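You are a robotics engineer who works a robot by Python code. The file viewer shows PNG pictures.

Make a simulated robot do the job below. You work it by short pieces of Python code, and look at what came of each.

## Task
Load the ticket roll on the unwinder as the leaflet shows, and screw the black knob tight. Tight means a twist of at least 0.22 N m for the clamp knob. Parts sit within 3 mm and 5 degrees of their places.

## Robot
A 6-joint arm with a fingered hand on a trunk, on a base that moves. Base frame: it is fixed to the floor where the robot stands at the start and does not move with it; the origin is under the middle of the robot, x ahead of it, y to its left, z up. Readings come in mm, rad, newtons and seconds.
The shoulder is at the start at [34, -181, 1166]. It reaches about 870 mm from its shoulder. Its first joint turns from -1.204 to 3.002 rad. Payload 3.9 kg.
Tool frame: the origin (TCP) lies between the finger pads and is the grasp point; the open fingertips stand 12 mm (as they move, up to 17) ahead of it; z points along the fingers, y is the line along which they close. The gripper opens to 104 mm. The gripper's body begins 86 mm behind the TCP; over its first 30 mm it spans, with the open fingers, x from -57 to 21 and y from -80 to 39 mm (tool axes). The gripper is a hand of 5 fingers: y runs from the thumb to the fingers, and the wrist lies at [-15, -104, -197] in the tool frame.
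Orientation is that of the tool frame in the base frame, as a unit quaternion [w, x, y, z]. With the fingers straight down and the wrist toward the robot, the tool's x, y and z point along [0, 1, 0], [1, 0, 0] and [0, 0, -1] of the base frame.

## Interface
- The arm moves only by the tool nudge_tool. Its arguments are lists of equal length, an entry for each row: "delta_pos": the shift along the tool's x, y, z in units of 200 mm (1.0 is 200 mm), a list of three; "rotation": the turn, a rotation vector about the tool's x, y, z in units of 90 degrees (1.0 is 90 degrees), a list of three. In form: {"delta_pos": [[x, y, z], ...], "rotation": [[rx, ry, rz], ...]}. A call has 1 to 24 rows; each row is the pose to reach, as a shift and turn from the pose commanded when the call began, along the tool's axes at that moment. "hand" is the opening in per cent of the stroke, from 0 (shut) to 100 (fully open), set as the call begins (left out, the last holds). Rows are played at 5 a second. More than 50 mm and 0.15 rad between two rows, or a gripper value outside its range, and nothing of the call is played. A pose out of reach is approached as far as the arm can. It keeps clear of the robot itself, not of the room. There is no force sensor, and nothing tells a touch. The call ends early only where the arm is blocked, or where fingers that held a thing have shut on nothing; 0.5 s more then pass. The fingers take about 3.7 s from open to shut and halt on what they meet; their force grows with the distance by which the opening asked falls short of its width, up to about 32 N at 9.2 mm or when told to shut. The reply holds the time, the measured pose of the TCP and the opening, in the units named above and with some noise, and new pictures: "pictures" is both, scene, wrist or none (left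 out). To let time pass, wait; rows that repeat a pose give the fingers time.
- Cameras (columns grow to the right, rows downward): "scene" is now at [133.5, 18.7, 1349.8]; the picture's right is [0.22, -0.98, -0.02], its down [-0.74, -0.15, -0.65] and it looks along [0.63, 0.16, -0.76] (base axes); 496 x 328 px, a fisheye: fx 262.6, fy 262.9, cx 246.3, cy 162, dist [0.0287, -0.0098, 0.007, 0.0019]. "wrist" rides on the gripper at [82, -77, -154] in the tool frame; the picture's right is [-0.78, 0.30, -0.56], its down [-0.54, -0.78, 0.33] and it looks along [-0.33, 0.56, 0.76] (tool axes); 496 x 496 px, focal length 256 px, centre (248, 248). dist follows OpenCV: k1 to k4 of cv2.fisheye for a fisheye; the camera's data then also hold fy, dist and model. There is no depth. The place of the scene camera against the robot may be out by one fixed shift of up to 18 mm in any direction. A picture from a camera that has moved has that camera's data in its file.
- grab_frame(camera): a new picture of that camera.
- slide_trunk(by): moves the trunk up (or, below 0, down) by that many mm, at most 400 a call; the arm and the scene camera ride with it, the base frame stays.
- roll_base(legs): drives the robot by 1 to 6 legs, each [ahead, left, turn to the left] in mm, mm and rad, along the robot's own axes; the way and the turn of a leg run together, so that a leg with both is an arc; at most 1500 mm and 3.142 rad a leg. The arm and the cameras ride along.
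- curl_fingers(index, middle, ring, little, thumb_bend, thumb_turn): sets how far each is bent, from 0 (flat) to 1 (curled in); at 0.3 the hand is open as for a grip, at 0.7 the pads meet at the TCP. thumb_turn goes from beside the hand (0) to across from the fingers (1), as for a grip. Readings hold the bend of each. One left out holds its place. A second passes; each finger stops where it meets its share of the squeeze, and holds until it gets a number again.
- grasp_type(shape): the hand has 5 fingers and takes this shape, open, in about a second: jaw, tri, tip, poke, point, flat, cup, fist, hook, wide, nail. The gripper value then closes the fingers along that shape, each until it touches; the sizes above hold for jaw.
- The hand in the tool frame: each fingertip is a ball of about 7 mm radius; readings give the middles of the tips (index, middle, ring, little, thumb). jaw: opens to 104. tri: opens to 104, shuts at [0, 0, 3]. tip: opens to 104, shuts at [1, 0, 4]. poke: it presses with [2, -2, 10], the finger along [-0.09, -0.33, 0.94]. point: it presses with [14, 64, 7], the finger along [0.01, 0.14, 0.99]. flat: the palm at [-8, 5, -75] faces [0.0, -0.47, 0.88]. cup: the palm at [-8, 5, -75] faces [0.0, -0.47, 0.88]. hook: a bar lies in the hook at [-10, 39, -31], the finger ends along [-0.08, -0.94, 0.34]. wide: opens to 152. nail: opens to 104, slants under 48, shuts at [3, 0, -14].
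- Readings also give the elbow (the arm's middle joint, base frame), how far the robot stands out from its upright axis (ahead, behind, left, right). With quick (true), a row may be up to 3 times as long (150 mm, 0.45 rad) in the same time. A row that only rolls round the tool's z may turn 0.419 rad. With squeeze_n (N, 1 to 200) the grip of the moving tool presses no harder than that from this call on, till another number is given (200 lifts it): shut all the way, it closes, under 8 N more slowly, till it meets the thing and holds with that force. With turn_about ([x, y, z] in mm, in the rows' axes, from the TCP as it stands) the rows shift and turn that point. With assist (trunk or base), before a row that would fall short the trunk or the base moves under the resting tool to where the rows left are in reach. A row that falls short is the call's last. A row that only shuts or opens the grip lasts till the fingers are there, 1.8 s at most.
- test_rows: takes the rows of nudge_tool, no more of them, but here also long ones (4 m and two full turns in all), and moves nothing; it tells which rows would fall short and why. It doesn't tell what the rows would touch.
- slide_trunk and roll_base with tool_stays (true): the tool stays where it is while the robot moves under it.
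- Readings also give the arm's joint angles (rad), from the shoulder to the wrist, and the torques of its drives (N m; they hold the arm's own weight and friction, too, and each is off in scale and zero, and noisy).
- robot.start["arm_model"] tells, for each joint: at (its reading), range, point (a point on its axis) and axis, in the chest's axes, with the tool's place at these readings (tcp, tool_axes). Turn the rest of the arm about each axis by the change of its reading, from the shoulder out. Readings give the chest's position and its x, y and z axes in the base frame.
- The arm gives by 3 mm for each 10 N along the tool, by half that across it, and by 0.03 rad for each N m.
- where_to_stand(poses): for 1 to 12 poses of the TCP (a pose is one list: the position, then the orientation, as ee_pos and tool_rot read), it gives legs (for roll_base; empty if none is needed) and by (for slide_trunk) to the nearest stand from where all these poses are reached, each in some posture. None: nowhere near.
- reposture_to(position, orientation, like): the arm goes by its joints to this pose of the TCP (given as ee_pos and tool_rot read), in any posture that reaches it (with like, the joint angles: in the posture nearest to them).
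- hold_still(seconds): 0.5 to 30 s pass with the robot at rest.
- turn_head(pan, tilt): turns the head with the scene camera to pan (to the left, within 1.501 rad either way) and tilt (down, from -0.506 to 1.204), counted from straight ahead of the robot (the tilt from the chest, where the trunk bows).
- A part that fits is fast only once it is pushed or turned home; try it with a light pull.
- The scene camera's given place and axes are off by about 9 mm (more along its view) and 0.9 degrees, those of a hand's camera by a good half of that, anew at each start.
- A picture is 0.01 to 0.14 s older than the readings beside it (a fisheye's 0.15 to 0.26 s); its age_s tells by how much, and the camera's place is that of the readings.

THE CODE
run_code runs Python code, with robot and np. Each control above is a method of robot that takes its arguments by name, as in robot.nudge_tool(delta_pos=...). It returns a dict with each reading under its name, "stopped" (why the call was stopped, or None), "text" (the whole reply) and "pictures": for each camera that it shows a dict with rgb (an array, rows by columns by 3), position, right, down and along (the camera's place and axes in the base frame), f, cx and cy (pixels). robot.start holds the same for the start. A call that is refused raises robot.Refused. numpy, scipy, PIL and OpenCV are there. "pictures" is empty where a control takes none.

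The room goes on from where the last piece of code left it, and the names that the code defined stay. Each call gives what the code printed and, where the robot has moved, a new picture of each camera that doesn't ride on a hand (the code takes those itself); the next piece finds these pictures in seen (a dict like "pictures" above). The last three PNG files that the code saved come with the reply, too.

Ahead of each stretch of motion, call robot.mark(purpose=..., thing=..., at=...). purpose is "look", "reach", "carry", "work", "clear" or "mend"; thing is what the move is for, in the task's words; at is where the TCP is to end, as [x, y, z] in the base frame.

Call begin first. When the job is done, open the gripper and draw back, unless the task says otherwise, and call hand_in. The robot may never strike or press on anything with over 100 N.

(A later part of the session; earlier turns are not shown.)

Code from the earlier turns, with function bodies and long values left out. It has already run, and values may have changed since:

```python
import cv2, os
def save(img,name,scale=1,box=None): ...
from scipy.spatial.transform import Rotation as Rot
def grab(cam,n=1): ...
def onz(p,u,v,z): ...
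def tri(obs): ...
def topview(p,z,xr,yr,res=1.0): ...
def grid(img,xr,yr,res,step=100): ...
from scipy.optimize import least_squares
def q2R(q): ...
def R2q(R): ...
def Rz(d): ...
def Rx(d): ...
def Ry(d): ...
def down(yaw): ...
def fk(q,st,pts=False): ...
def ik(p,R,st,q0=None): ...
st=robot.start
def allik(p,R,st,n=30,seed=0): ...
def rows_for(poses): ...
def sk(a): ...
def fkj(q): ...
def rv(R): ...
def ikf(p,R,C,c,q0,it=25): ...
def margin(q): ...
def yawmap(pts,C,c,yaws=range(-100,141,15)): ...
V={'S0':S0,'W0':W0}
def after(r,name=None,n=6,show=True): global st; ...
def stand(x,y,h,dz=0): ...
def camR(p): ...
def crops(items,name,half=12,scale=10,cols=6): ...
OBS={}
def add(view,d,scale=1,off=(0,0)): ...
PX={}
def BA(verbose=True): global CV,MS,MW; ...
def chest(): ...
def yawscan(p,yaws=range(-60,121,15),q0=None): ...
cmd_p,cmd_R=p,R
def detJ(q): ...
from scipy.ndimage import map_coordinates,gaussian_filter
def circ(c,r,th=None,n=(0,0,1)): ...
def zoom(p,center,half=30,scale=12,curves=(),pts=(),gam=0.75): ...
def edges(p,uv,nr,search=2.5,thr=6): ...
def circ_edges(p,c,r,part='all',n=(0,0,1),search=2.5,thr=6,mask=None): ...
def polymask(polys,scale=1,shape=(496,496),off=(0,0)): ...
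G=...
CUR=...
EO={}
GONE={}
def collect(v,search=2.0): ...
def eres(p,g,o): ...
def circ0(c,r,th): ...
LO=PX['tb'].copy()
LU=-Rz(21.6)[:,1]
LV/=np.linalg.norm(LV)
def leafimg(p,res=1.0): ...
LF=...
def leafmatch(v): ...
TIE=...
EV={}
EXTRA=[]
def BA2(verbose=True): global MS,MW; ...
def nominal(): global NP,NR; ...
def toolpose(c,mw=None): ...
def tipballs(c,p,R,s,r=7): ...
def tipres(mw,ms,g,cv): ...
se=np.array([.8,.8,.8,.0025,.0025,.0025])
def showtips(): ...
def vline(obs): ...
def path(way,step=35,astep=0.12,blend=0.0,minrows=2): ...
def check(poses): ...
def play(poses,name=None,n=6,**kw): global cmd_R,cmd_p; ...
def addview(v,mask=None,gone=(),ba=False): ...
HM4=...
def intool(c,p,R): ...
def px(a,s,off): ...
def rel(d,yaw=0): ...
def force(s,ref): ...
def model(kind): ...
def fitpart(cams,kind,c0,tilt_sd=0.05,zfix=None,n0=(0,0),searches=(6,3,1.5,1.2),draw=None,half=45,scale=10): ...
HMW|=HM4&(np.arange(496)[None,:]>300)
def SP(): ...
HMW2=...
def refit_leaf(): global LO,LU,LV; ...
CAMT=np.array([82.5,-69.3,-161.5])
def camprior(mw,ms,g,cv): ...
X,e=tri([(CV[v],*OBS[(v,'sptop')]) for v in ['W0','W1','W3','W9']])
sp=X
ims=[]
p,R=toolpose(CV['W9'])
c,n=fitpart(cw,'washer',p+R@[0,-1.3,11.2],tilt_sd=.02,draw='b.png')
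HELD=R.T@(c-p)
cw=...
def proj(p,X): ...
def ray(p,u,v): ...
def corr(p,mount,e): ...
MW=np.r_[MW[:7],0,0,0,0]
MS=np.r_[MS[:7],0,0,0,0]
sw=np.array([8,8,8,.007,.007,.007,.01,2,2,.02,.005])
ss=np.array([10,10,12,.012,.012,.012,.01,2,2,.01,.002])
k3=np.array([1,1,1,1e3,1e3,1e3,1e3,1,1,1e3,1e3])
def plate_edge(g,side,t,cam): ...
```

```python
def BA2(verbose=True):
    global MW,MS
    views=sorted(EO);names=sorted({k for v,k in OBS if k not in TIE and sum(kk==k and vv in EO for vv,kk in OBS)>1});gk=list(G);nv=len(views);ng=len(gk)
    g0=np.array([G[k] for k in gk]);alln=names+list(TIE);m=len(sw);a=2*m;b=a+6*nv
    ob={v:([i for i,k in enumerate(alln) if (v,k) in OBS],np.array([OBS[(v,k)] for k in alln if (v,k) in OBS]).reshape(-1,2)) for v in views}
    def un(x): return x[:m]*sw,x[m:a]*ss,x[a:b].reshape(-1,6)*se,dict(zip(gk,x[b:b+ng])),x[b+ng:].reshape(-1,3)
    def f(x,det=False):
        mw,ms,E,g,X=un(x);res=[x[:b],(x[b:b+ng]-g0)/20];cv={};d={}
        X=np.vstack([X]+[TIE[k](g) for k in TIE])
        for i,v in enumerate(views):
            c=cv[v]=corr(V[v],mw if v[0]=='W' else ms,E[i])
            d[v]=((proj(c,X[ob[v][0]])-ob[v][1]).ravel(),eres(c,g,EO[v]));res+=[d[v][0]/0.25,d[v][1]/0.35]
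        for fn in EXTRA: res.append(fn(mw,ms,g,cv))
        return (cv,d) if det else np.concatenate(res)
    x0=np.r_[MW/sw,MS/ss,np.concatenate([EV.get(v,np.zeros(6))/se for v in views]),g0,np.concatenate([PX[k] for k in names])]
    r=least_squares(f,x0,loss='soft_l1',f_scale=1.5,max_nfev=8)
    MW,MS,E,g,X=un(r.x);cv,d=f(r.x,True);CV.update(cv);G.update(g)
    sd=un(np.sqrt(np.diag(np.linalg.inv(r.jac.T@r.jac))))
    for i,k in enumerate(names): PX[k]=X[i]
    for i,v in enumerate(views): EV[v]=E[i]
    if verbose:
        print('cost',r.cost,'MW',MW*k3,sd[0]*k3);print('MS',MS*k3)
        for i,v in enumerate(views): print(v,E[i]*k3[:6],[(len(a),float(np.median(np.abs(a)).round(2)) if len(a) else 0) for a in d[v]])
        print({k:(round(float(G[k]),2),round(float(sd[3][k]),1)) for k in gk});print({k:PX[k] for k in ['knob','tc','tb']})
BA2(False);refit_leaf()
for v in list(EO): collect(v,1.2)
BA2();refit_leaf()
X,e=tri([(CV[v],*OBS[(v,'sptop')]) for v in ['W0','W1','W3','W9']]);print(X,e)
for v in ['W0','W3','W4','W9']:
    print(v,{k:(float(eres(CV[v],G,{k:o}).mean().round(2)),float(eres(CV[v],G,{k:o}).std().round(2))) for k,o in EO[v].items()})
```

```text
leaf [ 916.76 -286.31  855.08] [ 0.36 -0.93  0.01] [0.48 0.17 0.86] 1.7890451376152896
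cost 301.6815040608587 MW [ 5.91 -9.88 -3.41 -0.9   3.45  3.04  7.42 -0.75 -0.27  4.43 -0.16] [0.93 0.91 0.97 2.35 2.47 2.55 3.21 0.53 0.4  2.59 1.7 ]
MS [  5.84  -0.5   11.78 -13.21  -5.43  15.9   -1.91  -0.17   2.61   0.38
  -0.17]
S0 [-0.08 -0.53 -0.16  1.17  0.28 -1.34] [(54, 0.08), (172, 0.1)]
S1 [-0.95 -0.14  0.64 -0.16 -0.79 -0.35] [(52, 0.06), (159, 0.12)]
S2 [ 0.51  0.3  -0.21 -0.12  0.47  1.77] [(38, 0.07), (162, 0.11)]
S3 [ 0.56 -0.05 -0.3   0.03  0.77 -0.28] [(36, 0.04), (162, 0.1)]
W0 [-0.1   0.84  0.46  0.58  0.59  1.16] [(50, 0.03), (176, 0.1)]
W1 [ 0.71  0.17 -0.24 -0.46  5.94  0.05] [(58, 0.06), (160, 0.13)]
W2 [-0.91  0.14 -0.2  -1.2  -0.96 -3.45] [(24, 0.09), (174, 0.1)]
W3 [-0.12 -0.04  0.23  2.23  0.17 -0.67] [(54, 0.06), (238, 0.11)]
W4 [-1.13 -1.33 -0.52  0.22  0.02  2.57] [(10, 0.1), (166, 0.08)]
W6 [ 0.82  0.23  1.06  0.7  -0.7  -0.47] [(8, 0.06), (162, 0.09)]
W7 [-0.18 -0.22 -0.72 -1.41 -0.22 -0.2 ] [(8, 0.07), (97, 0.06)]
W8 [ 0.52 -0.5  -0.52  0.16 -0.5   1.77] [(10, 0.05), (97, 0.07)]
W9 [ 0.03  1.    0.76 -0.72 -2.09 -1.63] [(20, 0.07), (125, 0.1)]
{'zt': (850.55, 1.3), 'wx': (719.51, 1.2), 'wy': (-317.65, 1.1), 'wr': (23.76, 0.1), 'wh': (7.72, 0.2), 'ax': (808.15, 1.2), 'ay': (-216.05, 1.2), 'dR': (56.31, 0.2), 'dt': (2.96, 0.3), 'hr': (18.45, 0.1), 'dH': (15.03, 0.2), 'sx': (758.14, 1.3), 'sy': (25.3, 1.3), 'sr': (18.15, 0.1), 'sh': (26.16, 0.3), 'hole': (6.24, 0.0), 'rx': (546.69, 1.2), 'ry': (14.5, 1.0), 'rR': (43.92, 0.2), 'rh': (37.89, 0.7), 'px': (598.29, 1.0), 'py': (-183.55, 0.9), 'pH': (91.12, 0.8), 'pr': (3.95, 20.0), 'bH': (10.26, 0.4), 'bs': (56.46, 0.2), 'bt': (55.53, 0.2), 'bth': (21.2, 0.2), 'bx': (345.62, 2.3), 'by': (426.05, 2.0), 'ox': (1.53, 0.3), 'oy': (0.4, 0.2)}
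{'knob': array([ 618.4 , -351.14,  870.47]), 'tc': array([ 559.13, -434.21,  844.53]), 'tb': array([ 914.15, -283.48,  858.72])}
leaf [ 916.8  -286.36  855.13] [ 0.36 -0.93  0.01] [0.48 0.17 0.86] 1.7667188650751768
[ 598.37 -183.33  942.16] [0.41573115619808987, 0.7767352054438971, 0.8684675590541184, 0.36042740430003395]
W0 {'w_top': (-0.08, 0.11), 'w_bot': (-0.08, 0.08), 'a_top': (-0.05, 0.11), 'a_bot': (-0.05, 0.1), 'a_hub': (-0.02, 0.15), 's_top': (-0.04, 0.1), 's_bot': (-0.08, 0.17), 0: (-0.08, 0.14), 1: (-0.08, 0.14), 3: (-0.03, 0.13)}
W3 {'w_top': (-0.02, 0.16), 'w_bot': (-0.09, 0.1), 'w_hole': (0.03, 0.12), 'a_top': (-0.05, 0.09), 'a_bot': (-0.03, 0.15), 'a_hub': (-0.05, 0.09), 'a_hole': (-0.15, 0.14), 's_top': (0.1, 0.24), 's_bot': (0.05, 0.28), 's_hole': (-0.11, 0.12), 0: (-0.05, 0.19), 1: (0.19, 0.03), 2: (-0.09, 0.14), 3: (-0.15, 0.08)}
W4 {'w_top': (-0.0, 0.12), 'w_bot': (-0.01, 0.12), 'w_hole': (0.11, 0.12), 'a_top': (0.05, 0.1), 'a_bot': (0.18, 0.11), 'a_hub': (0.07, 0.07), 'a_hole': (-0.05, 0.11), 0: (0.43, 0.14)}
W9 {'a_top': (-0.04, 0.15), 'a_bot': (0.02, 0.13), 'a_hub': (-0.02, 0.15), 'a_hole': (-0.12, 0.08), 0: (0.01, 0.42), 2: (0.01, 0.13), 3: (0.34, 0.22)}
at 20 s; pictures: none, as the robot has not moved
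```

```python
o,d=ray(CV['W9'],*OBS[('W9','sptop')]);sp=o+d*((X-o)@d);print(sp)
G['ox']+=G['px']-sp[0];G['oy']+=G['py']-sp[1];G['px'],G['py']=sp[:2];G['pH']=sp[2]-G['zt']
OBS[('W3','sptop')]=proj(CV['W3'],sp)[0]
def held(v,kind,mask,draw=None,tilt_sd=.02,**kw):
    global HELD,HN
    cw=dict(CV[v]);cw['mask']=mask;p,R=toolpose(cw)
    c,n=fitpart(cw,kind,p+R@HELD,tilt_sd=tilt_sd,draw=draw,**kw);HELD=R.T@(c-p);HN=R.T@n
    print('held',HELD,'to spindle top',SP()-c,'tool-cmd',p-cmd_p);return c,n
for v in ['W7','W8','W9']: c,n=held(v,'washer',HMW,zfix=G['zt'] if v=='W7' else None)
ps=path([(cmd_p+(SP()-c)*[1,1,0]+[0,0,-3],cmd_R),(cmd_p+SP()-c+[0,0,3],cmd_R)],step=12)
play(ps,'W10');addview('W10',HMW2,gone=('washer',));c,n=held('W10','washer',HMW,'a.png',half=55)
```

```text
[ 598.01 -183.35  942.11]
fit [ 717.21 -318.31  850.55] tilt deg [-0.6   0.35] sd [0.09 0.08 0.05] [0.57 0.56] n 47 med 0.07
held [-0.31 -1.61 11.19] to spindle top [-119.2   134.96   91.56] tool-cmd [ 104.62 -109.08 -102.37]
fit [ 713.1  -310.7   884.62] tilt deg [-1.26  0.19] sd [0.28 0.2  0.49] [0.65 0.66] n 49 med 0.15
held [-0.34 -1.16 11.42] to spindle top [-115.09  127.35   57.49] tool-cmd [ 100.07 -101.53  -68.07]
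fit [ 612.26 -207.37  952.59] tilt deg [-0.68  0.14] sd [0.23 0.33 0.58] [0.82 0.53] n 49 med 0.12
held [ 0.17 -1.54 11.15] to spindle top [-14.25  24.02 -10.48] tool-cmd [-0.43  0.6  -0.38]
{'stopped': None, 'time': 21.1, 'ee_pos': [598.3, -184.9, 956.8], 'tool_rot': [-0.002, 0.792, 0.61, 0.001], 'gripper_width': 40.8, 'joint angles': [0.077, 0.539, 0.0, 2.068, 0.113, -1.621, 0.794], 'joint torques': [9.21, 7.11, 0.01, 5.97, -1.21, 0.43, -0.07]}
cmd [ 599.84 -184.57  956.63] err [-1.54 -0.33  0.17] rot err [4.39 0.85 3.61] tips [[8.5, 26.3, 3.5], [-8.0, 27.4, 3.1], [-24.8, -4.3, -66.2], [-37.1, -5.5, -69.8], [1.4, -29.7, 2.3]]
W10 corr [ 0.58  1.63 -0.28 -0.8  -0.37 -3.04] n 167 leaf 10 med 0.12067127879828986
fit [ 597.79 -182.89  946.07] tilt deg [-0.71 -0.62] sd [0.21 0.31 0.54] [0.77 0.53] n 48 med 0.11
held [ 0.59 -1.72 10.36] to spindle top [ 0.22 -0.46 -3.96] tool-cmd [-0.55  0.62 -0.21]
at 21 s; pictures: scene, a.png
```

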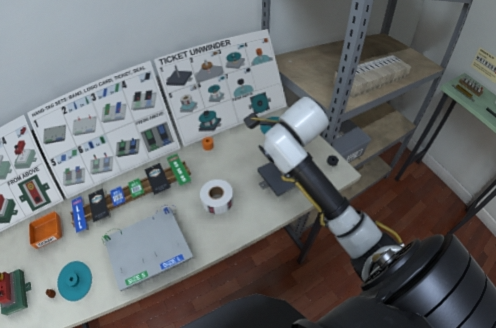

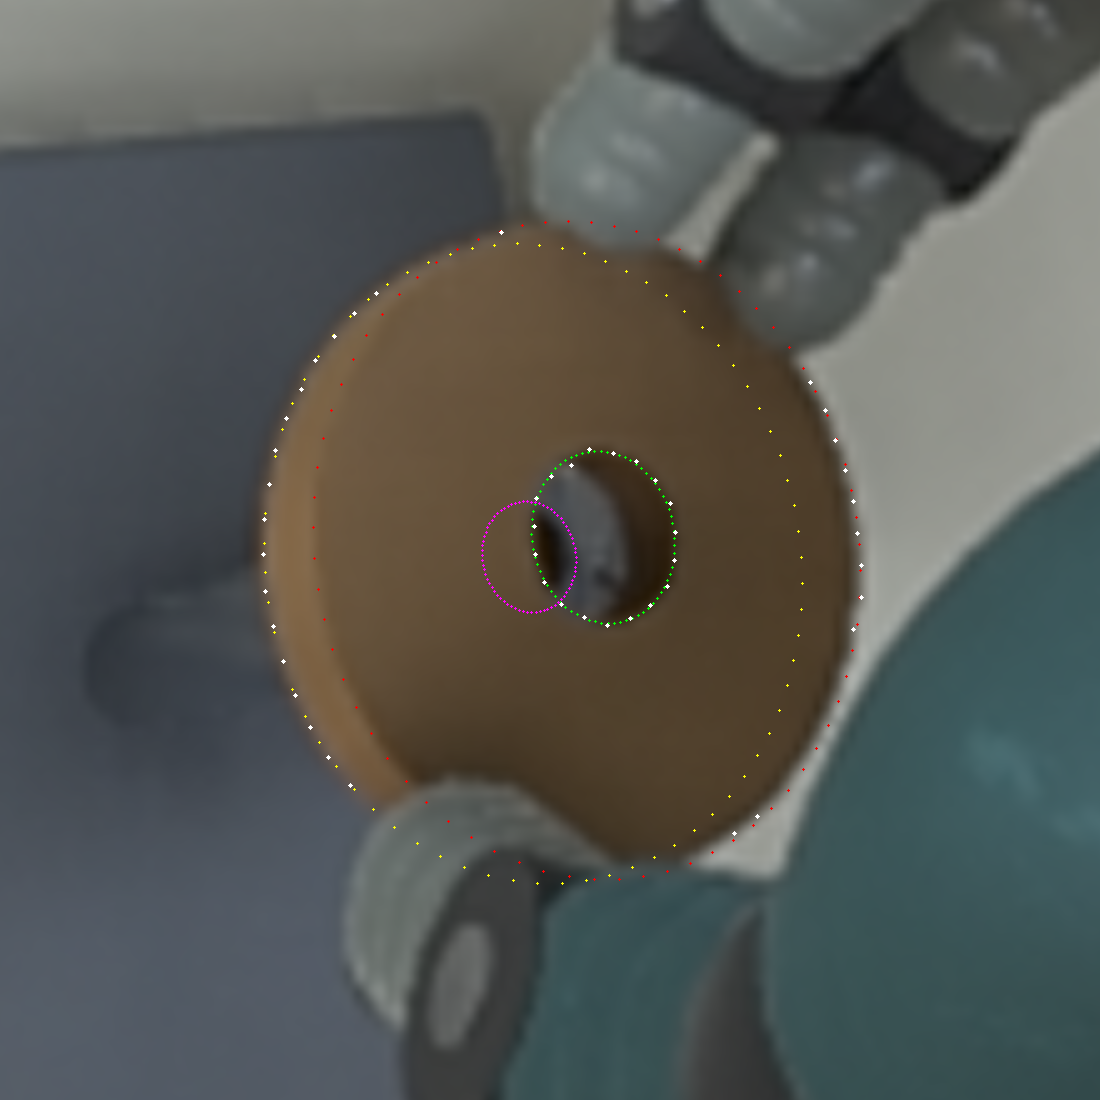

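```python
ref=st
ps=path([(cmd_p+[0.2,0,-11.5],cmd_R)],step=5)
play(ps,'W11');print('F',force(st,ref));addview('W11',HMW2,gone=('washer',));c,n=held('W11','washer',HMW,'a.png',half=55)
save(np.hstack([zoom(CV['W11'],c+[0,0,7],14,25,gam=.55),zoom(CV['W11'],c+[0,0,7],14,25,[circ(c+n*G['wh'],G['hole']),circ(SP(),4),circ(SP()-[0,0,1],5)],gam=.55)]),'b.png')
```

```text
{'stopped': None, 'time': 22.4, 'ee_pos': [599.0, -183.8, 944.7], 'tool_rot': [-0.002, 0.792, 0.61, 0.001], 'gripper_width': 41.1, 'joint angles': [0.066, 0.517, 0.0, 2.047, 0.089, -1.595, 0.784], 'joint torques': [9.57, 6.78, -0.16, 5.35, -1.18, 0.61, -0.07]}
cmd [ 600.04 -184.57  945.13] err [-1.04  0.77 -0.43] rot err [4.39 0.85 3.61] tips [[8.5, 26.3, 3.5], [-8.0, 27.4, 3.1], [-24.8, -4.3, -66.2], [-37.1, -5.5, -69.8], [-0.7, -29.7, 2.8]]
F [-1.98  0.12  1.47]
W11 corr [ 0.86  1.11 -1.32 -1.82  0.04 -2.86] n 168 leaf 9 med 0.1132717838242064
fit [ 597.61 -181.81  935.71] tilt deg [-0.63 -0.66] sd [0.2  0.32 0.54] [0.77 0.54] n 45 med 0.07
held [-0.06 -1.88 10.25] to spindle top [ 0.4  -1.54  6.39] tool-cmd [-0.6   2.3   0.83]
at 22 s; pictures: scene, a.png, b.png
```

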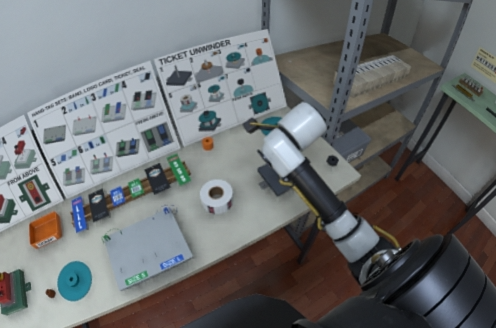

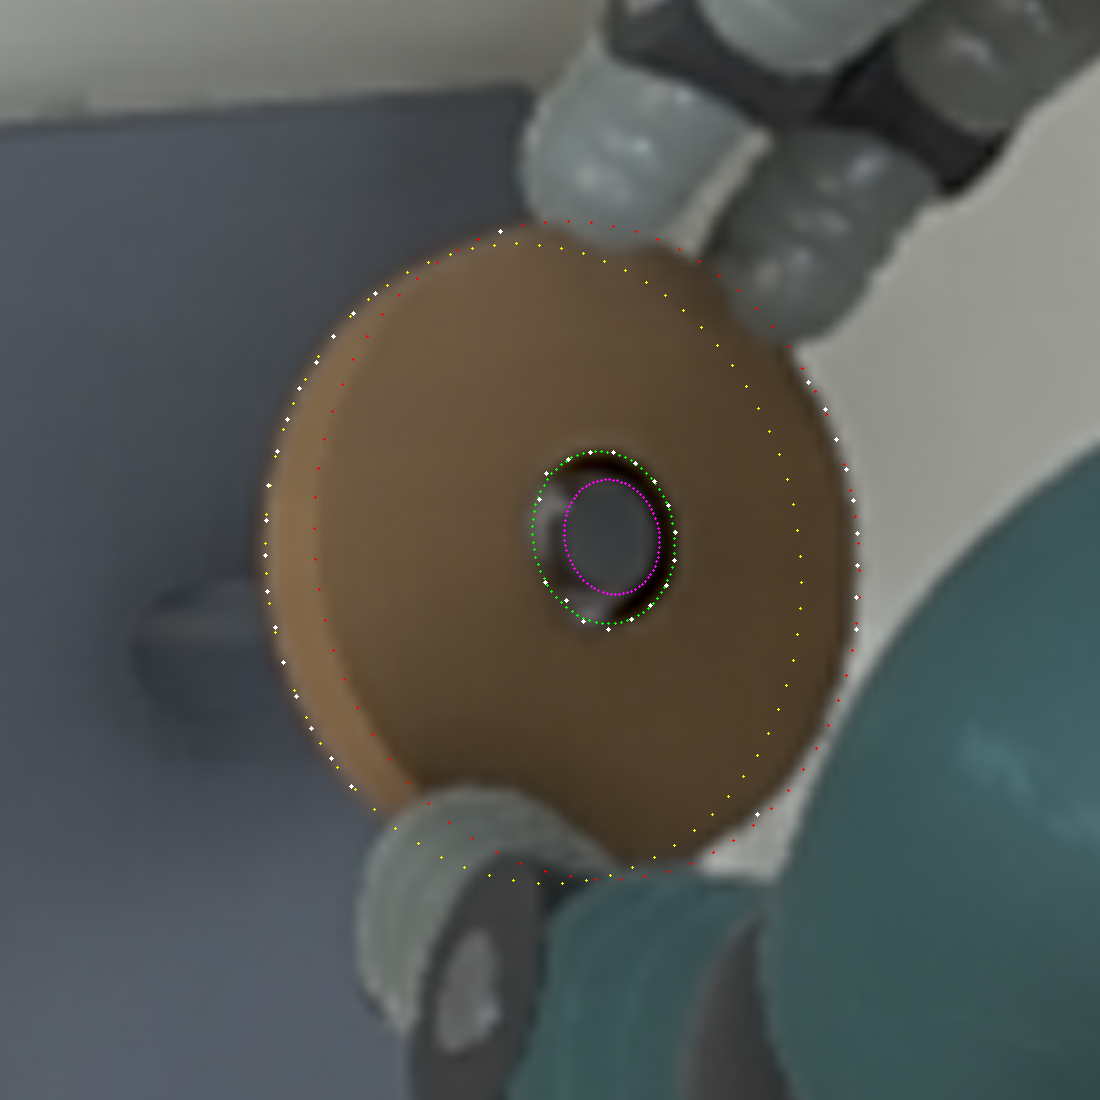

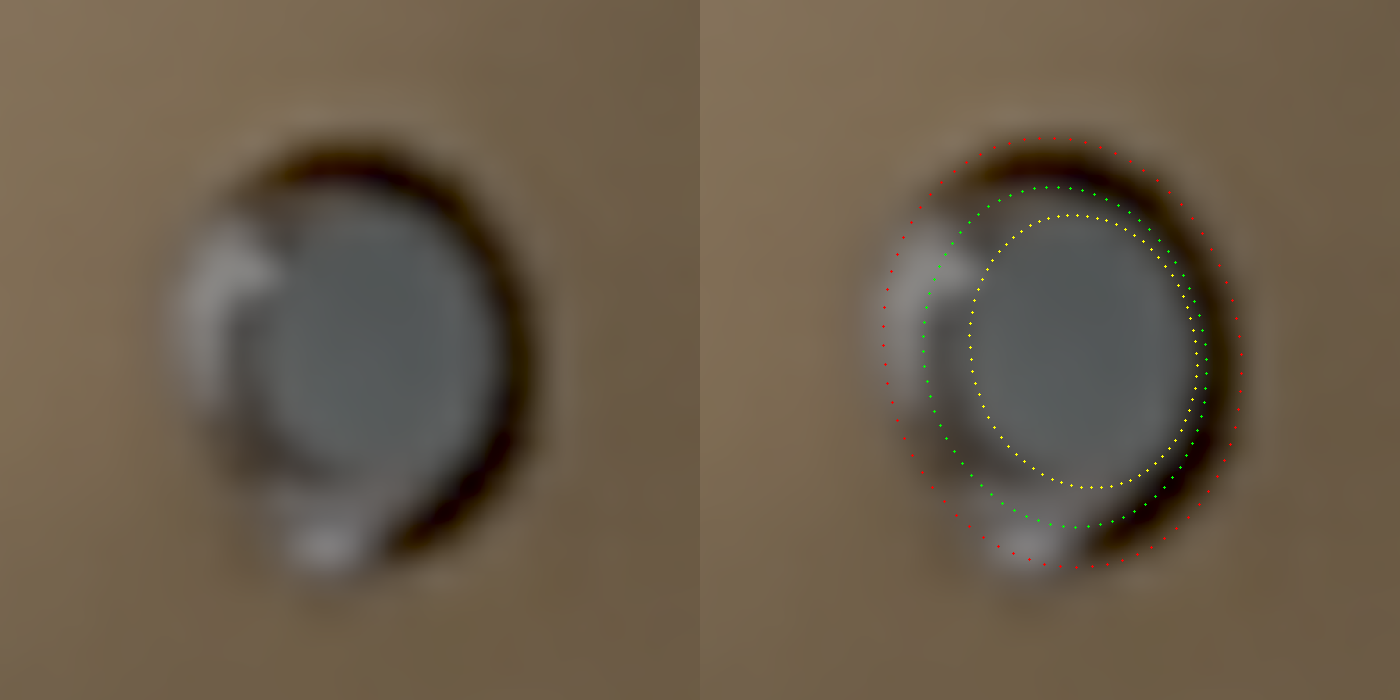

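```python
ref=st
ps=path([(cmd_p+[0.1,-0.8,-2],cmd_R),(cmd_p+[0.1,-0.8,-10],cmd_R)],step=3.5)
play(ps,'W12');print('F',force(st,ref));addview('W12',HMW2,gone=('washer',))
WOUT=[(G['wh'],G['wr'],'far'),(0,G['wr'],'near')]
c,n=held('W12',WOUT,HMW,'a.png',half=55,tilt_sd=.05)
```

```text
{'stopped': None, 'time': 23.6, 'ee_pos': [599.4, -185.5, 934.4], 'tool_rot': [-0.002, 0.792, 0.61, 0.001], 'gripper_width': 41.3, 'joint angles': [0.051, 0.513, 0.0, 2.028, 0.086, -1.56, 0.789], 'joint torques': [8.4, 8.25, -0.16, 4.95, -1.45, 0.49, -0.03]}
cmd [ 600.14 -185.37  935.13] err [-0.74 -0.13 -0.73] rot err [4.39 0.85 3.61] tips [[8.5, 26.3, 3.5], [-10.1, 26.1, 4.5], [-24.8, -4.3, -66.2], [-37.1, -5.5, -69.8], [1.9, -29.9, 2.4]]
F [-0.79  1.69  0.95]
W12 corr [ 0.64  1.91 -0.78 -2.36 -0.25 -4.24] n 160 leaf 8 med 0.1109260253218959
fit [ 597.93 -181.95  924.44] tilt deg [-1.28 -2.7 ] sd [0.18 0.41 0.71] [0.72 0.8 ] n 31 med 0.07
held [ 0.99 -1.82 11.01] to spindle top [ 0.08 -1.41 17.66] tool-cmd [-0.72  1.95  0.32]
at 24 s; pictures: scene, a.png
```

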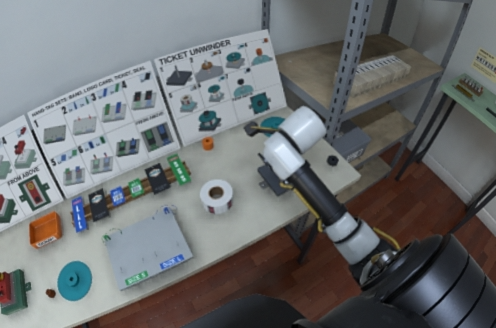

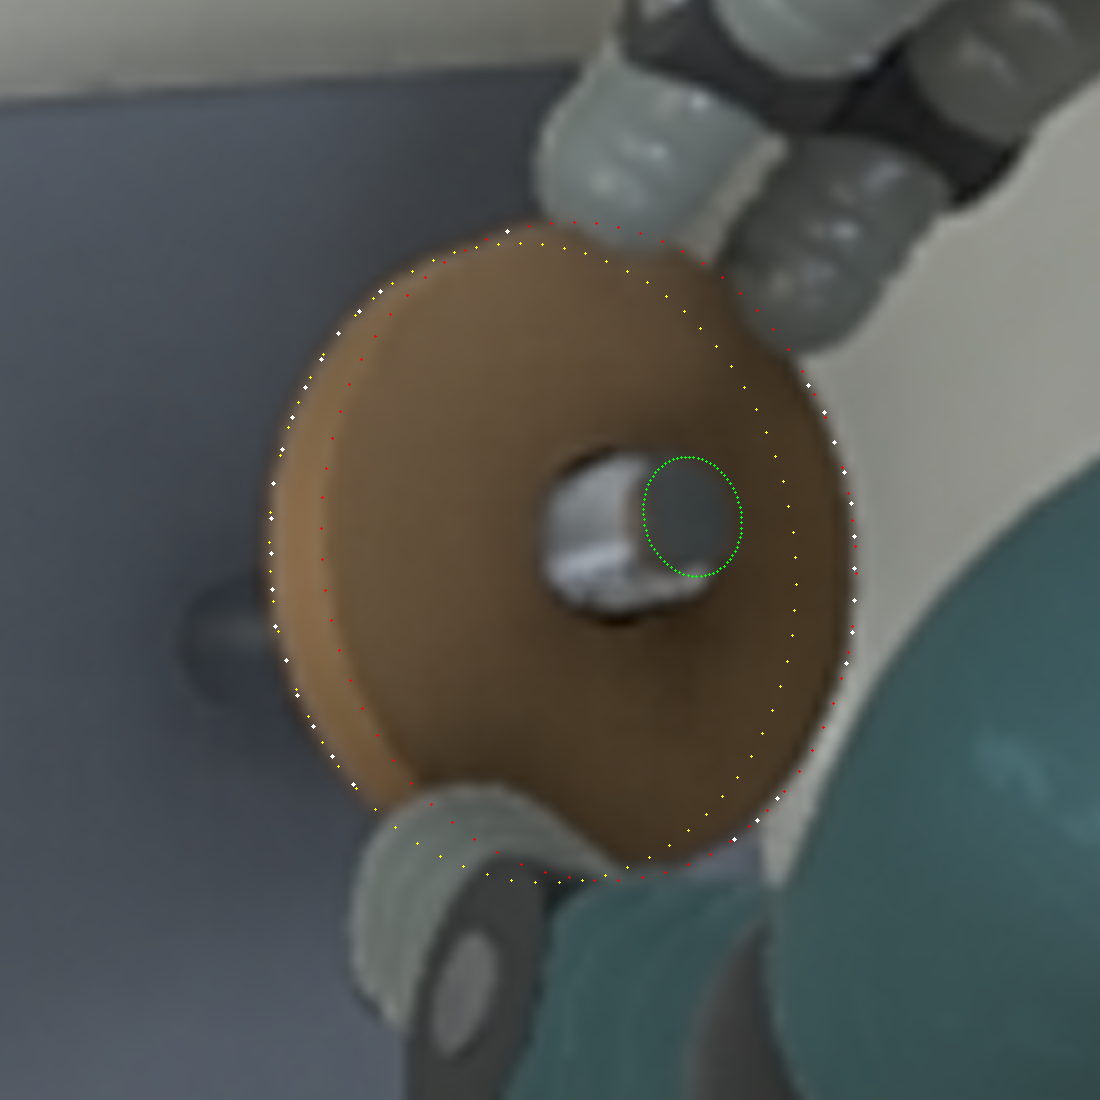

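```python
ref=st
ps=path([(cmd_p+[0,0,-53],cmd_R)],step=10)
play(ps,'W13');F=force(st,ref);print('F',F);addview('W13',HMW2,gone=('washer',))
c,n=held('W13',WOUT,HMW,'a.png',half=55,tilt_sd=.05)
save(V['W13']['rgb'],'b.png',3)
print(c[2]-G['zt'])
```

```text
{'stopped': None, 'time': 25.3, 'ee_pos': [599.2, -184.6, 882.5], 'tool_rot': [-0.002, 0.792, 0.61, 0.001], 'gripper_width': 41.3, 'joint angles': [0.005, 0.44, 0.0, 1.913, 0.01, -1.407, 0.77], 'joint torques': [7.82, 7.93, -0.24, 5.5, -1.42, 0.53, -0.03]}
cmd [ 600.14 -185.37  882.13] err [-0.94  0.77  0.37] rot err [4.39 0.85 3.61] tips [[9.8, 25.5, 3.7], [-10.1, 26.1, 4.5], [-24.8, -4.3, -66.2], [-37.1, -5.5, -69.8], [-0.3, -29.5, 3.2]]
F [ 0.9  -0.49 -0.81]
W13 corr [  3.21   6.04   1.38 -10.9    3.6  -10.14] n 145 leaf 4 med 0.18493127416858787
fit [ 599.48 -181.81  867.56] tilt deg [ 0.67 -5.15] sd [0.96 1.16 2.42] [2.32 1.07] n 20 med 0.07
held [-1.11 -0.61 17.29] to spindle top [-1.47 -1.54 74.55] tool-cmd [0.32 4.56 2.7 ]
17.00888762068803
at 25 s; pictures: scene, a.png, b.png
```

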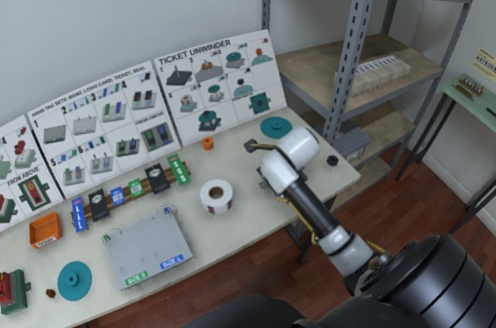

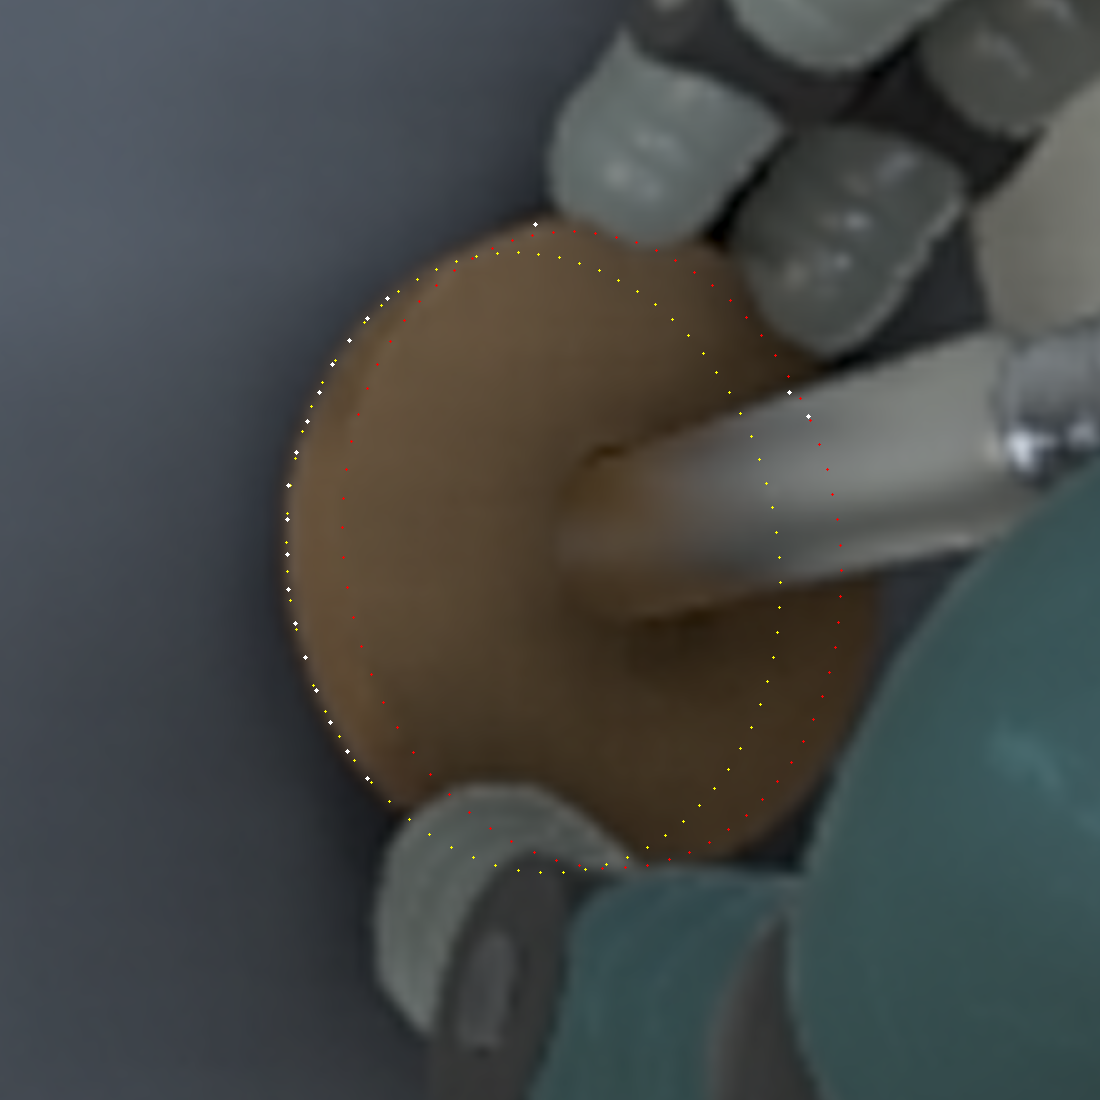

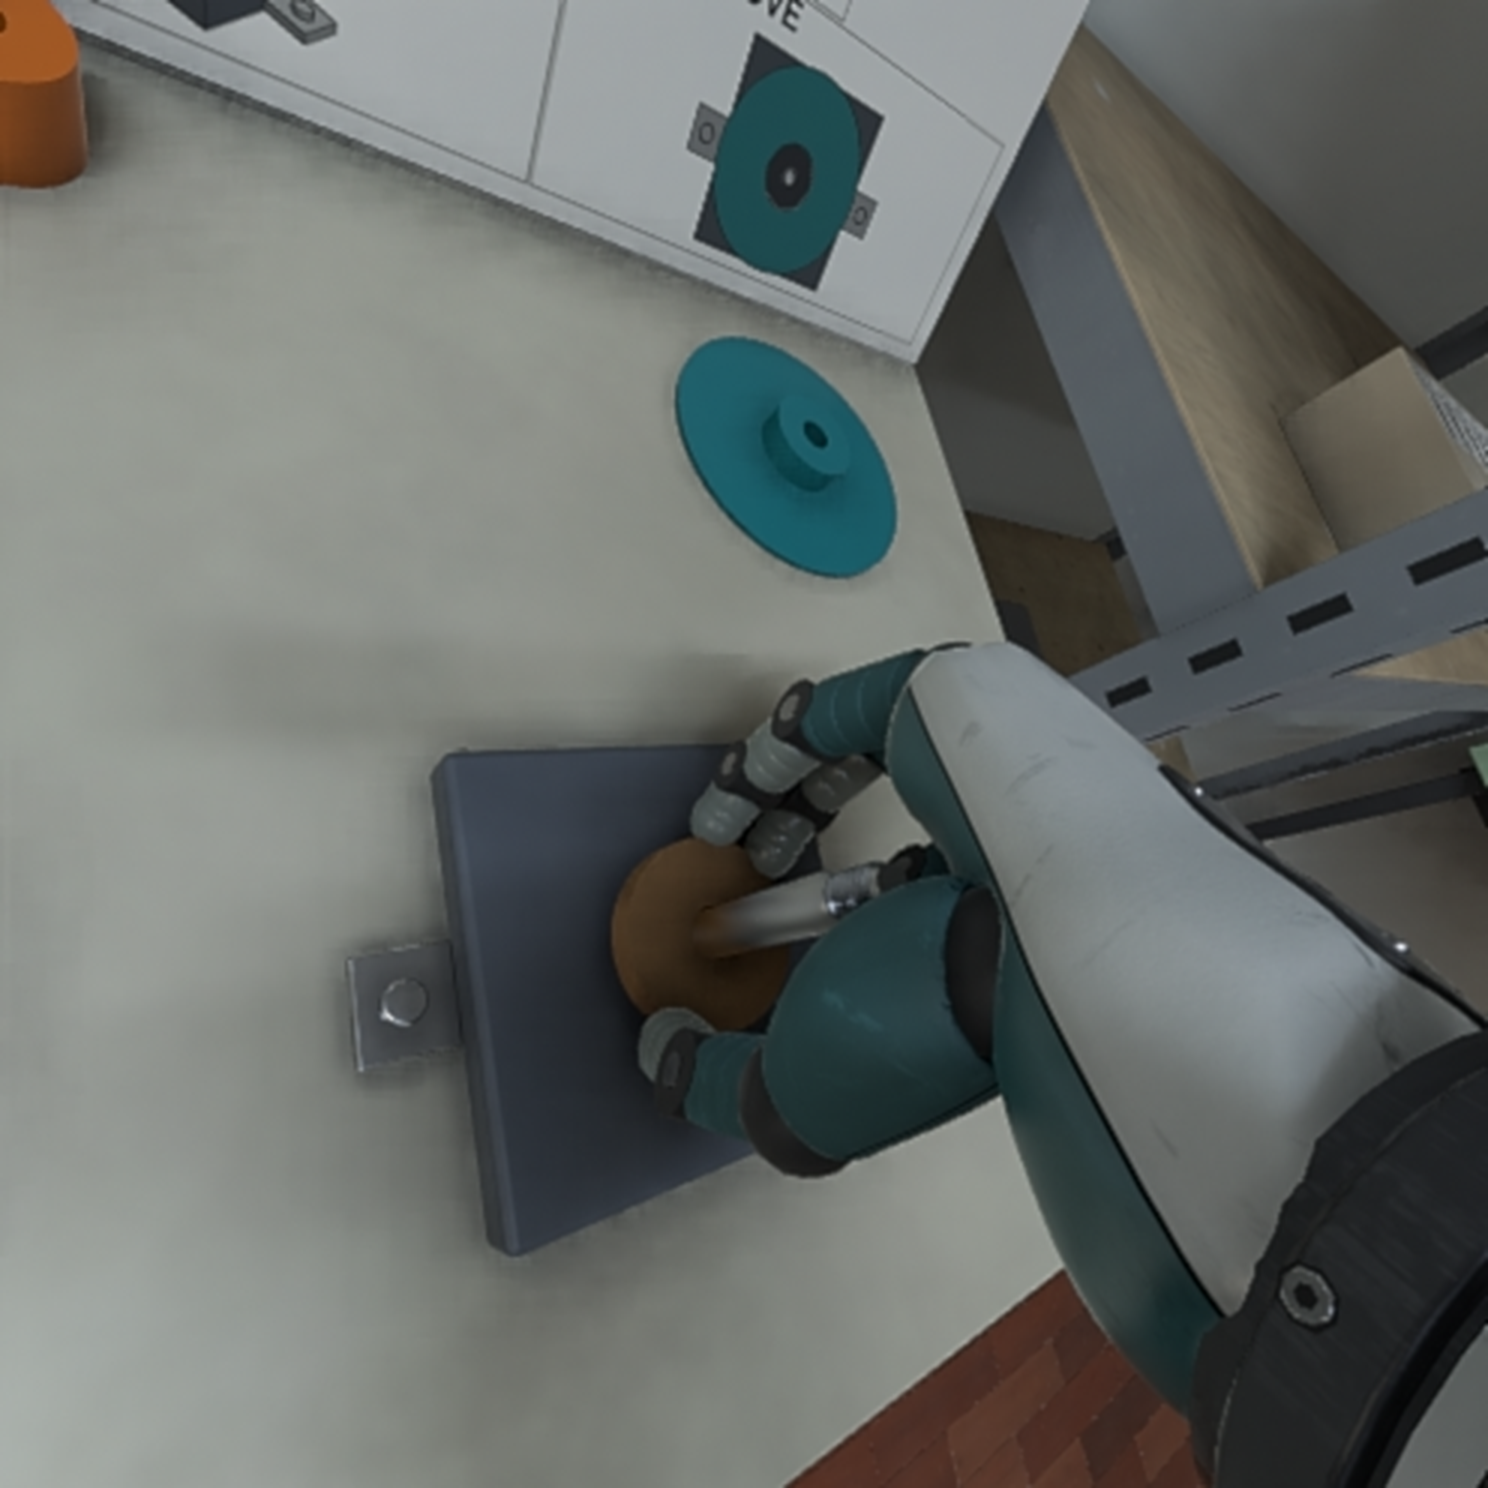

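```python
G['fil']=2.0
def plate_edge(g,side,t,cam):
    a=np.radians(g['bth']+90*side);n=np.array([np.cos(a),np.sin(a),0]);e=np.array([-n[1],n[0],0]);hs=g['bs'] if side%2==0 else g['bt'];f=2.0
    c=np.array([g['px']+g['ox'],g['py']+g['oy'],g['zt']+g['bH']-f])+n*(hs-f)
    if (cam-c)@n>f: c[2]=g['zt']+f
    w=cam-c;a,b=w@n,w[2];m=(n*b-np.array([0,0,a]))/np.hypot(a,b)
    return c+f*m+np.outer(t,e)
def chroma(p):
    if 'chr' not in p:
        a=gaussian_filter(p['rgb'],(0.3,0.3,0));x=(a[...,2]-a[...,1])/(a.mean(2)+5)*300
        p['chr']={'rgb':np.dstack([x,x,x])}
    return p['chr']
def collect(v,search=2.0):
    p=CV[v];o={}
    for k,(obj,fn,part) in CUR.items():
        if obj in GONE.get(v,()): continue
        c,r=fn(G);d=np.linalg.norm(c-p['position'])
        if r/d*256<3.6 : continue
        if (c-p['position'])@p['along']/d<0.45: continue
        th,E,nr=circ_edges(p,np.array(c),r,part,search=search if r>10 else 1.2)
        if len(th)>3:o[k]=(th,E,nr)
    if 'plate' not in GONE.get(v,()):
      for side in range(4):
        t=np.linspace(-48,48,25)
        if side%2: t=t[np.abs(t)>20]
        P=plate_edge(G,side,t,p['position'])
        if side==2 and P[0,2]<G['zt']+5: t=t[np.abs(t)>36];P=plate_edge(G,side,t,p['position'])
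        if ((P-p['position'])@p['along']).min()<30: continue
        uv=proj(p,P);tt=proj(p,plate_edge(G,side,t+1,p['position']))-uv;tt/=np.linalg.norm(tt,axis=1)[:,None];nr=tt[:,::-1]*[1,-1]
        E,ok=edges(p,uv,nr,search,25)
        if p.get('mask') is not None: ok&=~p['mask'][E[:,1].round().astype(int).clip(0,p['mask'].shape[0]-1),E[:,0].round().astype(int).clip(0,495)]
        if ok.sum()>2:o[side]=(t[ok],E[ok],nr[ok])
    EO[v]=o
G['bH']=14.;G['bs']=G['bt']=55.5;G['ox']=G['oy']=0.
for v in ['W7','W8','W10','W11','S3']: EO.pop(v,None)
CV['W13']=corr(V['W13'],MW,EV['W9']);EV['W13']=EV['W9'].copy()
def plateprior(mw,ms,g,cv): return np.tile([(g['bs']-g['bt'])/.3/3,g['ox']/.3/3,g['oy']/.3/3],9)
EXTRA[:]=[camprior,plateprior]
for s_ in (2.5,1.2):
    for v in list(EO): collect(v,s_)
    BA2(s_<2);refit_leaf()
for v in ['S0','W0','W2','W3','W4','W9','W13']:
    print(v,{k:(float(eres(CV[v],G,{k:o}).mean().round(2)),float(eres(CV[v],G,{k:o}).std().round(2))) for k,o in EO[v].items() if isinstance(k,int)})
sp=SP();print(sp)
c=CV['W13']
save(zoom(c,sp-[0,0,70],130,5,[plate_edge(G,s,np.linspace(-55,55,30),c['position']) for s in range(4)]+[circ(sp-[0,0,h],6) for h in (15,30,45,60)]),'a.png')
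p,R=toolpose(c);print(p-cmd_p,'washer bottom over plate',p[2]-11.2-G['zt']-G['bH'])
```

```text
leaf [ 916.93 -286.44  855.33] [ 0.36 -0.93  0.01] [0.48 0.17 0.86] 1.7497408231118925
cost 401.09688413936243 MW [  5.1  -10.02  -3.89  -0.1    3.23  -0.62   3.94  -1.39  -0.56   3.64
  -0.  ] [0.95 0.88 0.95 2.17 2.15 2.51 2.84 0.49 0.33 2.01 1.24]
MS [  7.49  -0.23   5.81 -13.8   -6.94  11.97   0.04   0.18   2.43   0.16
   0.13]
S0 [-0.04 -0.29 -0.43  1.05  1.08 -1.2 ] [(54, 0.05), (191, 0.09)]
S1 [-0.98  0.05  0.81  0.32 -0.52 -0.35] [(52, 0.06), (177, 0.1)]
S2 [ 1.03 -0.12 -0.35 -0.86  0.43  1.47] [(38, 0.08), (179, 0.09)]
W0 [-0.37  0.16 -0.09  0.48 -0.4   1.52] [(50, 0.05), (177, 0.09)]
W1 [-0.27 -0.18 -1.22 -0.77  3.55  0.55] [(58, 0.05), (165, 0.1)]
W12 [ 1.12  0.63 -0.   -2.18  3.48 -1.68] [(16, 0.02), (167, 0.12)]
W13 [ 1.14  0.75  1.04 -1.18 -0.31 -0.41] [(8, 0.05), (143, 0.1)]
W2 [-1.24  0.16 -0.85 -0.11 -0.4  -1.28] [(24, 0.07), (178, 0.1)]
W3 [-0.65 -0.1  -0.33  2.41 -1.66 -0.19] [(54, 0.05), (235, 0.13)]
W4 [-0.48 -2.   -0.45  1.8   0.94  2.69] [(10, 0.04), (165, 0.09)]
W6 [ 1.11 -0.74  0.96  2.34 -0.99  0.91] [(8, 0.02), (163, 0.09)]
W9 [ 0.06  1.02  1.43 -1.69 -0.25 -1.94] [(20, 0.03), (138, 0.11)]
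{'zt': (850.95, 1.3), 'wx': (719.26, 1.2), 'wy': (-317.84, 1.2), 'wr': (23.8, 0.1), 'wh': (7.74, 0.2), 'ax': (807.83, 1.2), 'ay': (-215.74, 1.2), 'dR': (56.57, 0.2), 'dt': (2.66, 0.2), 'hr': (18.5, 0.1), 'dH': (14.85, 0.2), 'sx': (756.3, 1.2), 'sy': (25.89, 1.2), 'sr': (18.35, 0.1), 'sh': (25.96, 0.2), 'hole': (6.24, 0.0), 'rx': (544.63, 1.1), 'ry': (14.26, 1.0), 'rR': (43.94, 0.2), 'rh': (38.05, 0.6), 'px': (597.14, 1.0), 'py': (-183.2, 1.0), 'pH': (91.46, 0.6), 'pr': (3.95, 20.0), 'bH': (13.37, 0.3), 'bs': (55.35, 0.2), 'bt': (55.08, 0.2), 'bth': (21.26, 0.2), 'bx': (340.85, 2.2), 'by': (426.29, 2.0), 'ox': (0.64, 0.2), 'oy': (-0.17, 0.2), 'fil': (2.0, 20.0)}
{'knob': array([ 618.19, -351.96,  870.73]), 'tc': array([ 558.35, -434.87,  846.14]), 'tb': array([ 915.73, -283.4 ,  858.13])}
leaf [ 917.74 -285.78  855.13] [ 0.37 -0.93  0.01] [0.47 0.18 0.86] 1.5419011818805757
S0 {0: (0.04, 0.15), 1: (0.03, 0.07), 2: (-0.21, 0.1), 3: (0.12, 0.2)}
W0 {0: (-0.01, 0.14), 1: (0.05, 0.11), 2: (-0.13, 0.12), 3: (0.08, 0.16)}
W2 {0: (1.22, 0.13), 1: (-0.06, 0.05), 2: (0.1, 0.12), 3: (0.06, 0.06)}
W3 {0: (0.73, 0.57), 1: (-0.06, 0.02), 2: (0.04, 0.2), 3: (0.08, 0.14)}
W4 {3: (-0.14, 0.11)}
W9 {0: (0.0, 0.85), 1: (-0.08, 0.46), 2: (-0.02, 0.13), 3: (-0.25, 0.45)}
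W13 {0: (-0.13, 0.14), 1: (0.03, 0.13), 2: (-0.01, 0.16)}
[ 597.14 -183.2   942.41]
[-0.15  1.28  1.58] washer bottom over plate 8.193444731459602
at 25 s; pictures: a.png
```

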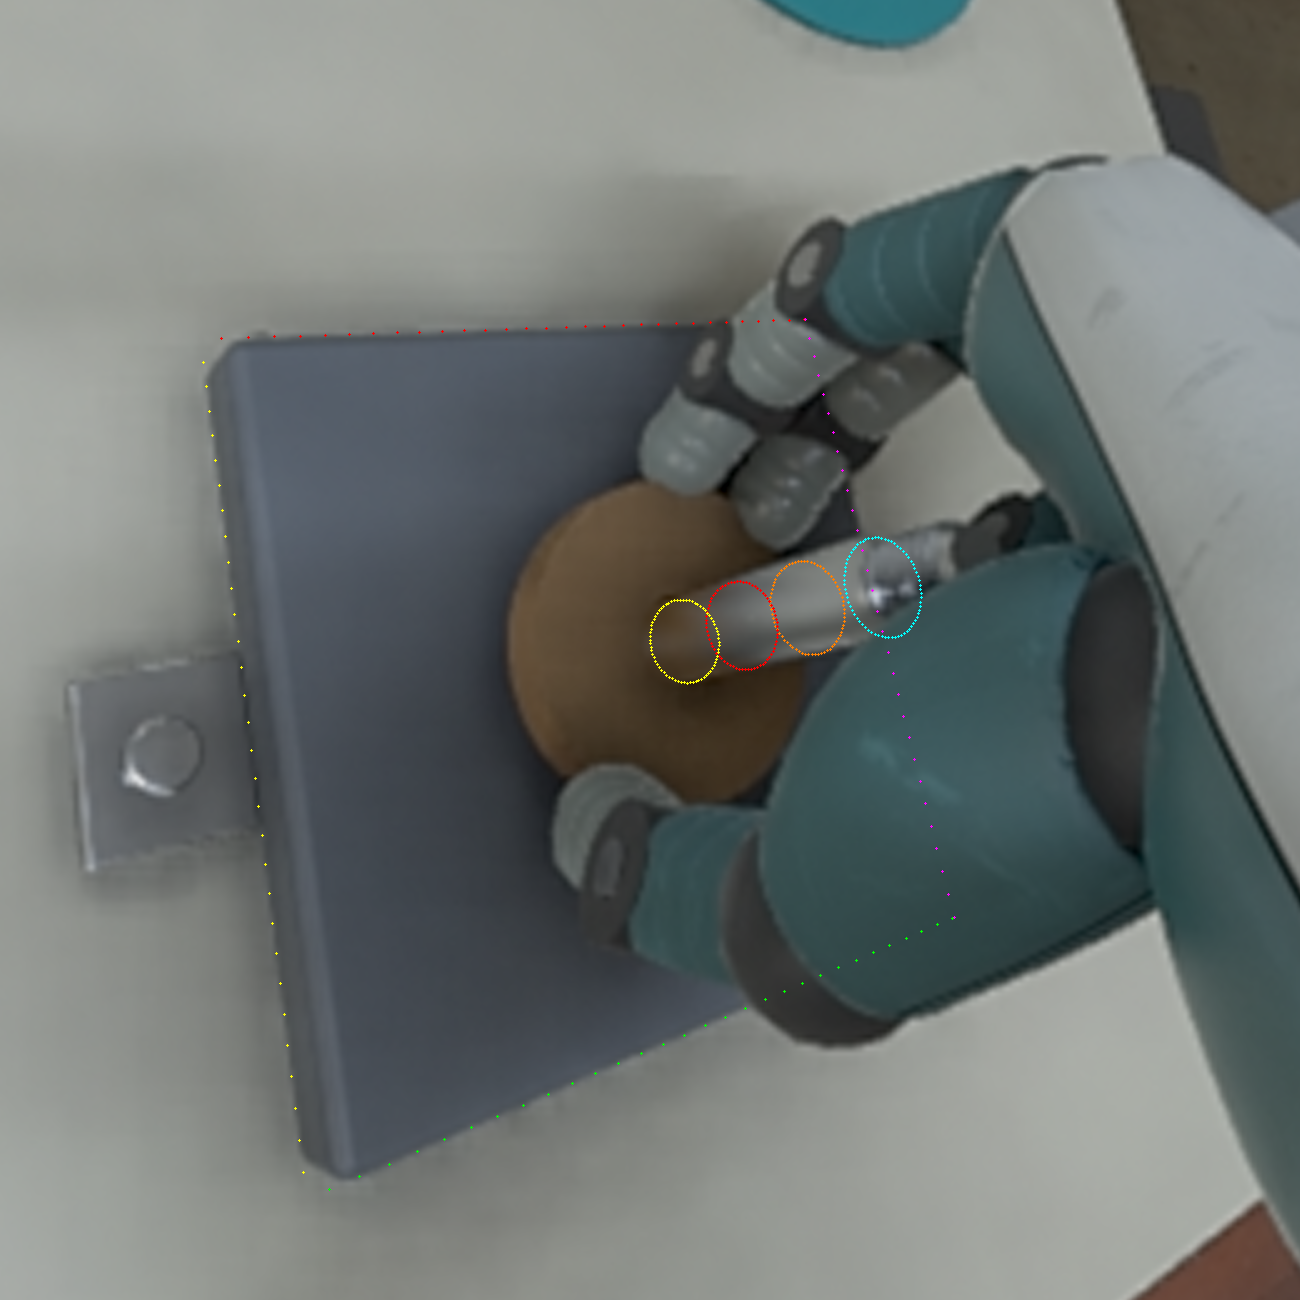

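```python
ref=st
play(path([(cmd_p+[0,0,-7],cmd_R)],step=5));print('F',force(st,ref))
WCMD=(cmd_p.copy(),cmd_R.copy())
robot.mark(purpose='clear',thing='unwinder washer',at=[600,-185,975])
play([(cmd_p,cmd_R)],hand=54)
Rg=down(-12);goal=np.array([G['ax'],G['ay'],895])-Rg@[0,-1.5,0]
robot.mark(purpose='reach',thing='lower disc of the unwinder',at=[goal[0],goal[1],867])
ps=path([(np.r_[cmd_p[:2],982],cmd_R),(np.array([700,-198,975]),cmd_R),(goal+[-8,0,25],Rg),(goal,Rg)],step=32,blend=.7)
for p_,_ in ps: print(p_)
if check(ps):
    play(ps,'W14');addview('W14',HM4,gone=('washer',))
    save(V['W14']['rgb'],'a.png',3);save(V['S14']['rgb'],'b.png',10,(230,100,350,210))
    p,R=toolpose(CV['W14']);print(p-cmd_p,'disc in tool',R.T@(np.array([G['ax'],G['ay'],G['zt']])-p))
```

```text
{'stopped': None, 'time': 26.3, 'ee_pos': [601.0, -184.6, 879.2], 'tool_rot': [-0.001, 0.792, 0.61, 0.002], 'gripper_width': 41.5, 'joint angles': [0.003, 0.431, 0.0, 1.897, 0.0, -1.389, 0.768], 'joint torques': [7.46, 6.06, -0.29, 4.6, -0.93, 0.31, -0.1]}
cmd [ 600.14 -185.37  875.13] err [0.86 0.77 4.07] rot err [ 4.02 -1.96  3.61] tips [[9.8, 25.5, 3.7], [-10.1, 26.1, 4.5], [-24.8, -4.3, -66.2], [-37.1, -5.5, -69.8], [-0.3, -29.5, 3.2]]
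F [ 0.53 -0.92  2.41]
{'stopped': None, 'time': 27.6, 'ee_pos': [601.4, -185.1, 879.0], 'tool_rot': [0.001, 0.792, 0.61, 0.003], 'gripper_width': 61.2, 'joint angles': [0.003, 0.429, 0.0, 1.897, -0.003, -1.386, 0.768], 'joint torques': [6.3, 5.48, -0.26, 4.99, -0.77, 0.29, -0.06]}
cmd [ 600.14 -185.37  875.13] err [1.26 0.27 3.87] rot err [ 2.07 -5.98  3.61] tips [[8.3, 40.6, 4.1], [-8.9, 38.2, 3.0], [-25.5, -7.4, -55.7], [-37.0, -7.5, -62.9], [0.3, -37.3, 3.4]]
[ 600.14 -185.37  891.07]
[ 600.14 -185.37  922.95]
[ 600.14 -185.37  954.83]
[ 608.89 -186.47  977.26]
[ 636.36 -189.95  979.46]
[ 667.91 -193.94  977.25]
[ 698.74 -198.11  972.63]
[ 727.21 -202.85  960.23]
[ 754.89 -207.78  945.2 ]
[ 782.51 -212.7   930.12]
[ 803.98 -215.93  909.79]
[ 809.29 -216.05  895.  ]
rows 12 err 0.1 sv 56.0 margin 0.34 q [ 0.78  0.41  0.    0.81  0.06 -1.01  0.39]
every row is in reach
{'stopped': 'stopped in row 3: the held thing left the tool; the commanded pose is now the measured one', 'time': 28.5, 'ee_pos': [598.9, -184.4, 929.0], 'tool_rot': [-0.002, 0.792, 0.61, 0.002], 'gripper_width': 54.9, 'joint angles': [0.045, 0.503, 0.0, 2.018, 0.073, -1.546, 0.784], 'joint torques': [9.46, 7.72, -0.22, 6.0, -1.04, 0.46, -0.08]}
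STOPPED time: 28.5
ee_pos: [598.9, -184.4, 929.0]
tool_rot: [-0.002, 0.792, 0.61, 0.002]
gripper_width: 54.9
shape: tri
bend: [0.49, 0.49, 0.95, 0.96, 0.5, 1.0]
fingertips: [[8.6, 35.7, 3.1], [-8.6, 34.7, 3.2], [-25.5, -7.4, -55.7], [-37.6, -7.5, -62.3], [-0.4, -35.8, 3.5]]
joint angles: [0.045, 0.503, 0.0, 2.018, 0.073, -1.546, 0.784]
joint torques: [9.46, 7.72, -0.22, 6.0, -1.04, 0.46, -0.08]
elbow: [227.5, -275.3, 1001.3]
joints allow a turn about the tool's z of: [1.047, -2.269]
trunk travel left (down, up): [-394.0, 63.0]
robot x, y, heading: [49.9, 20.8, 0.388]
stands out: [485.0, 323.0, 287.0, 464.0]
chest position: [27.2, 6.6, 1290.5]
chest axes: [[0.9234, 0.3837, -0.0119], [-0.3837, 0.9234, 0.0031], [0.0121, 0.0017, 0.9999]]
head pan, tilt: [-0.55, 0.85]
stopped in row 3: the held thing left the tool; the commanded pose is now the measured one
cmd [ 809.29 -216.05  895.  ] err [-210.39   31.65   34.  ] rot err [  5.63  -0.59 -48.75] tips [[8.6, 35.7, 3.1], [-8.6, 34.7, 3.2], [-25.5, -7.4, -55.7], [-37.6, -7.5, -62.3], [-0.4, -35.8, 3.5]]
W14 corr [ 0.51  1.17  0.15 -2.55  1.72 -2.23] n 181 leaf 7 med 0.1144084847808781
[-209.74   31.3    35.76] disc in tool [ 23.53 209.46  79.27]
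at 28 s; pictures: scene, a.png, b.png
```

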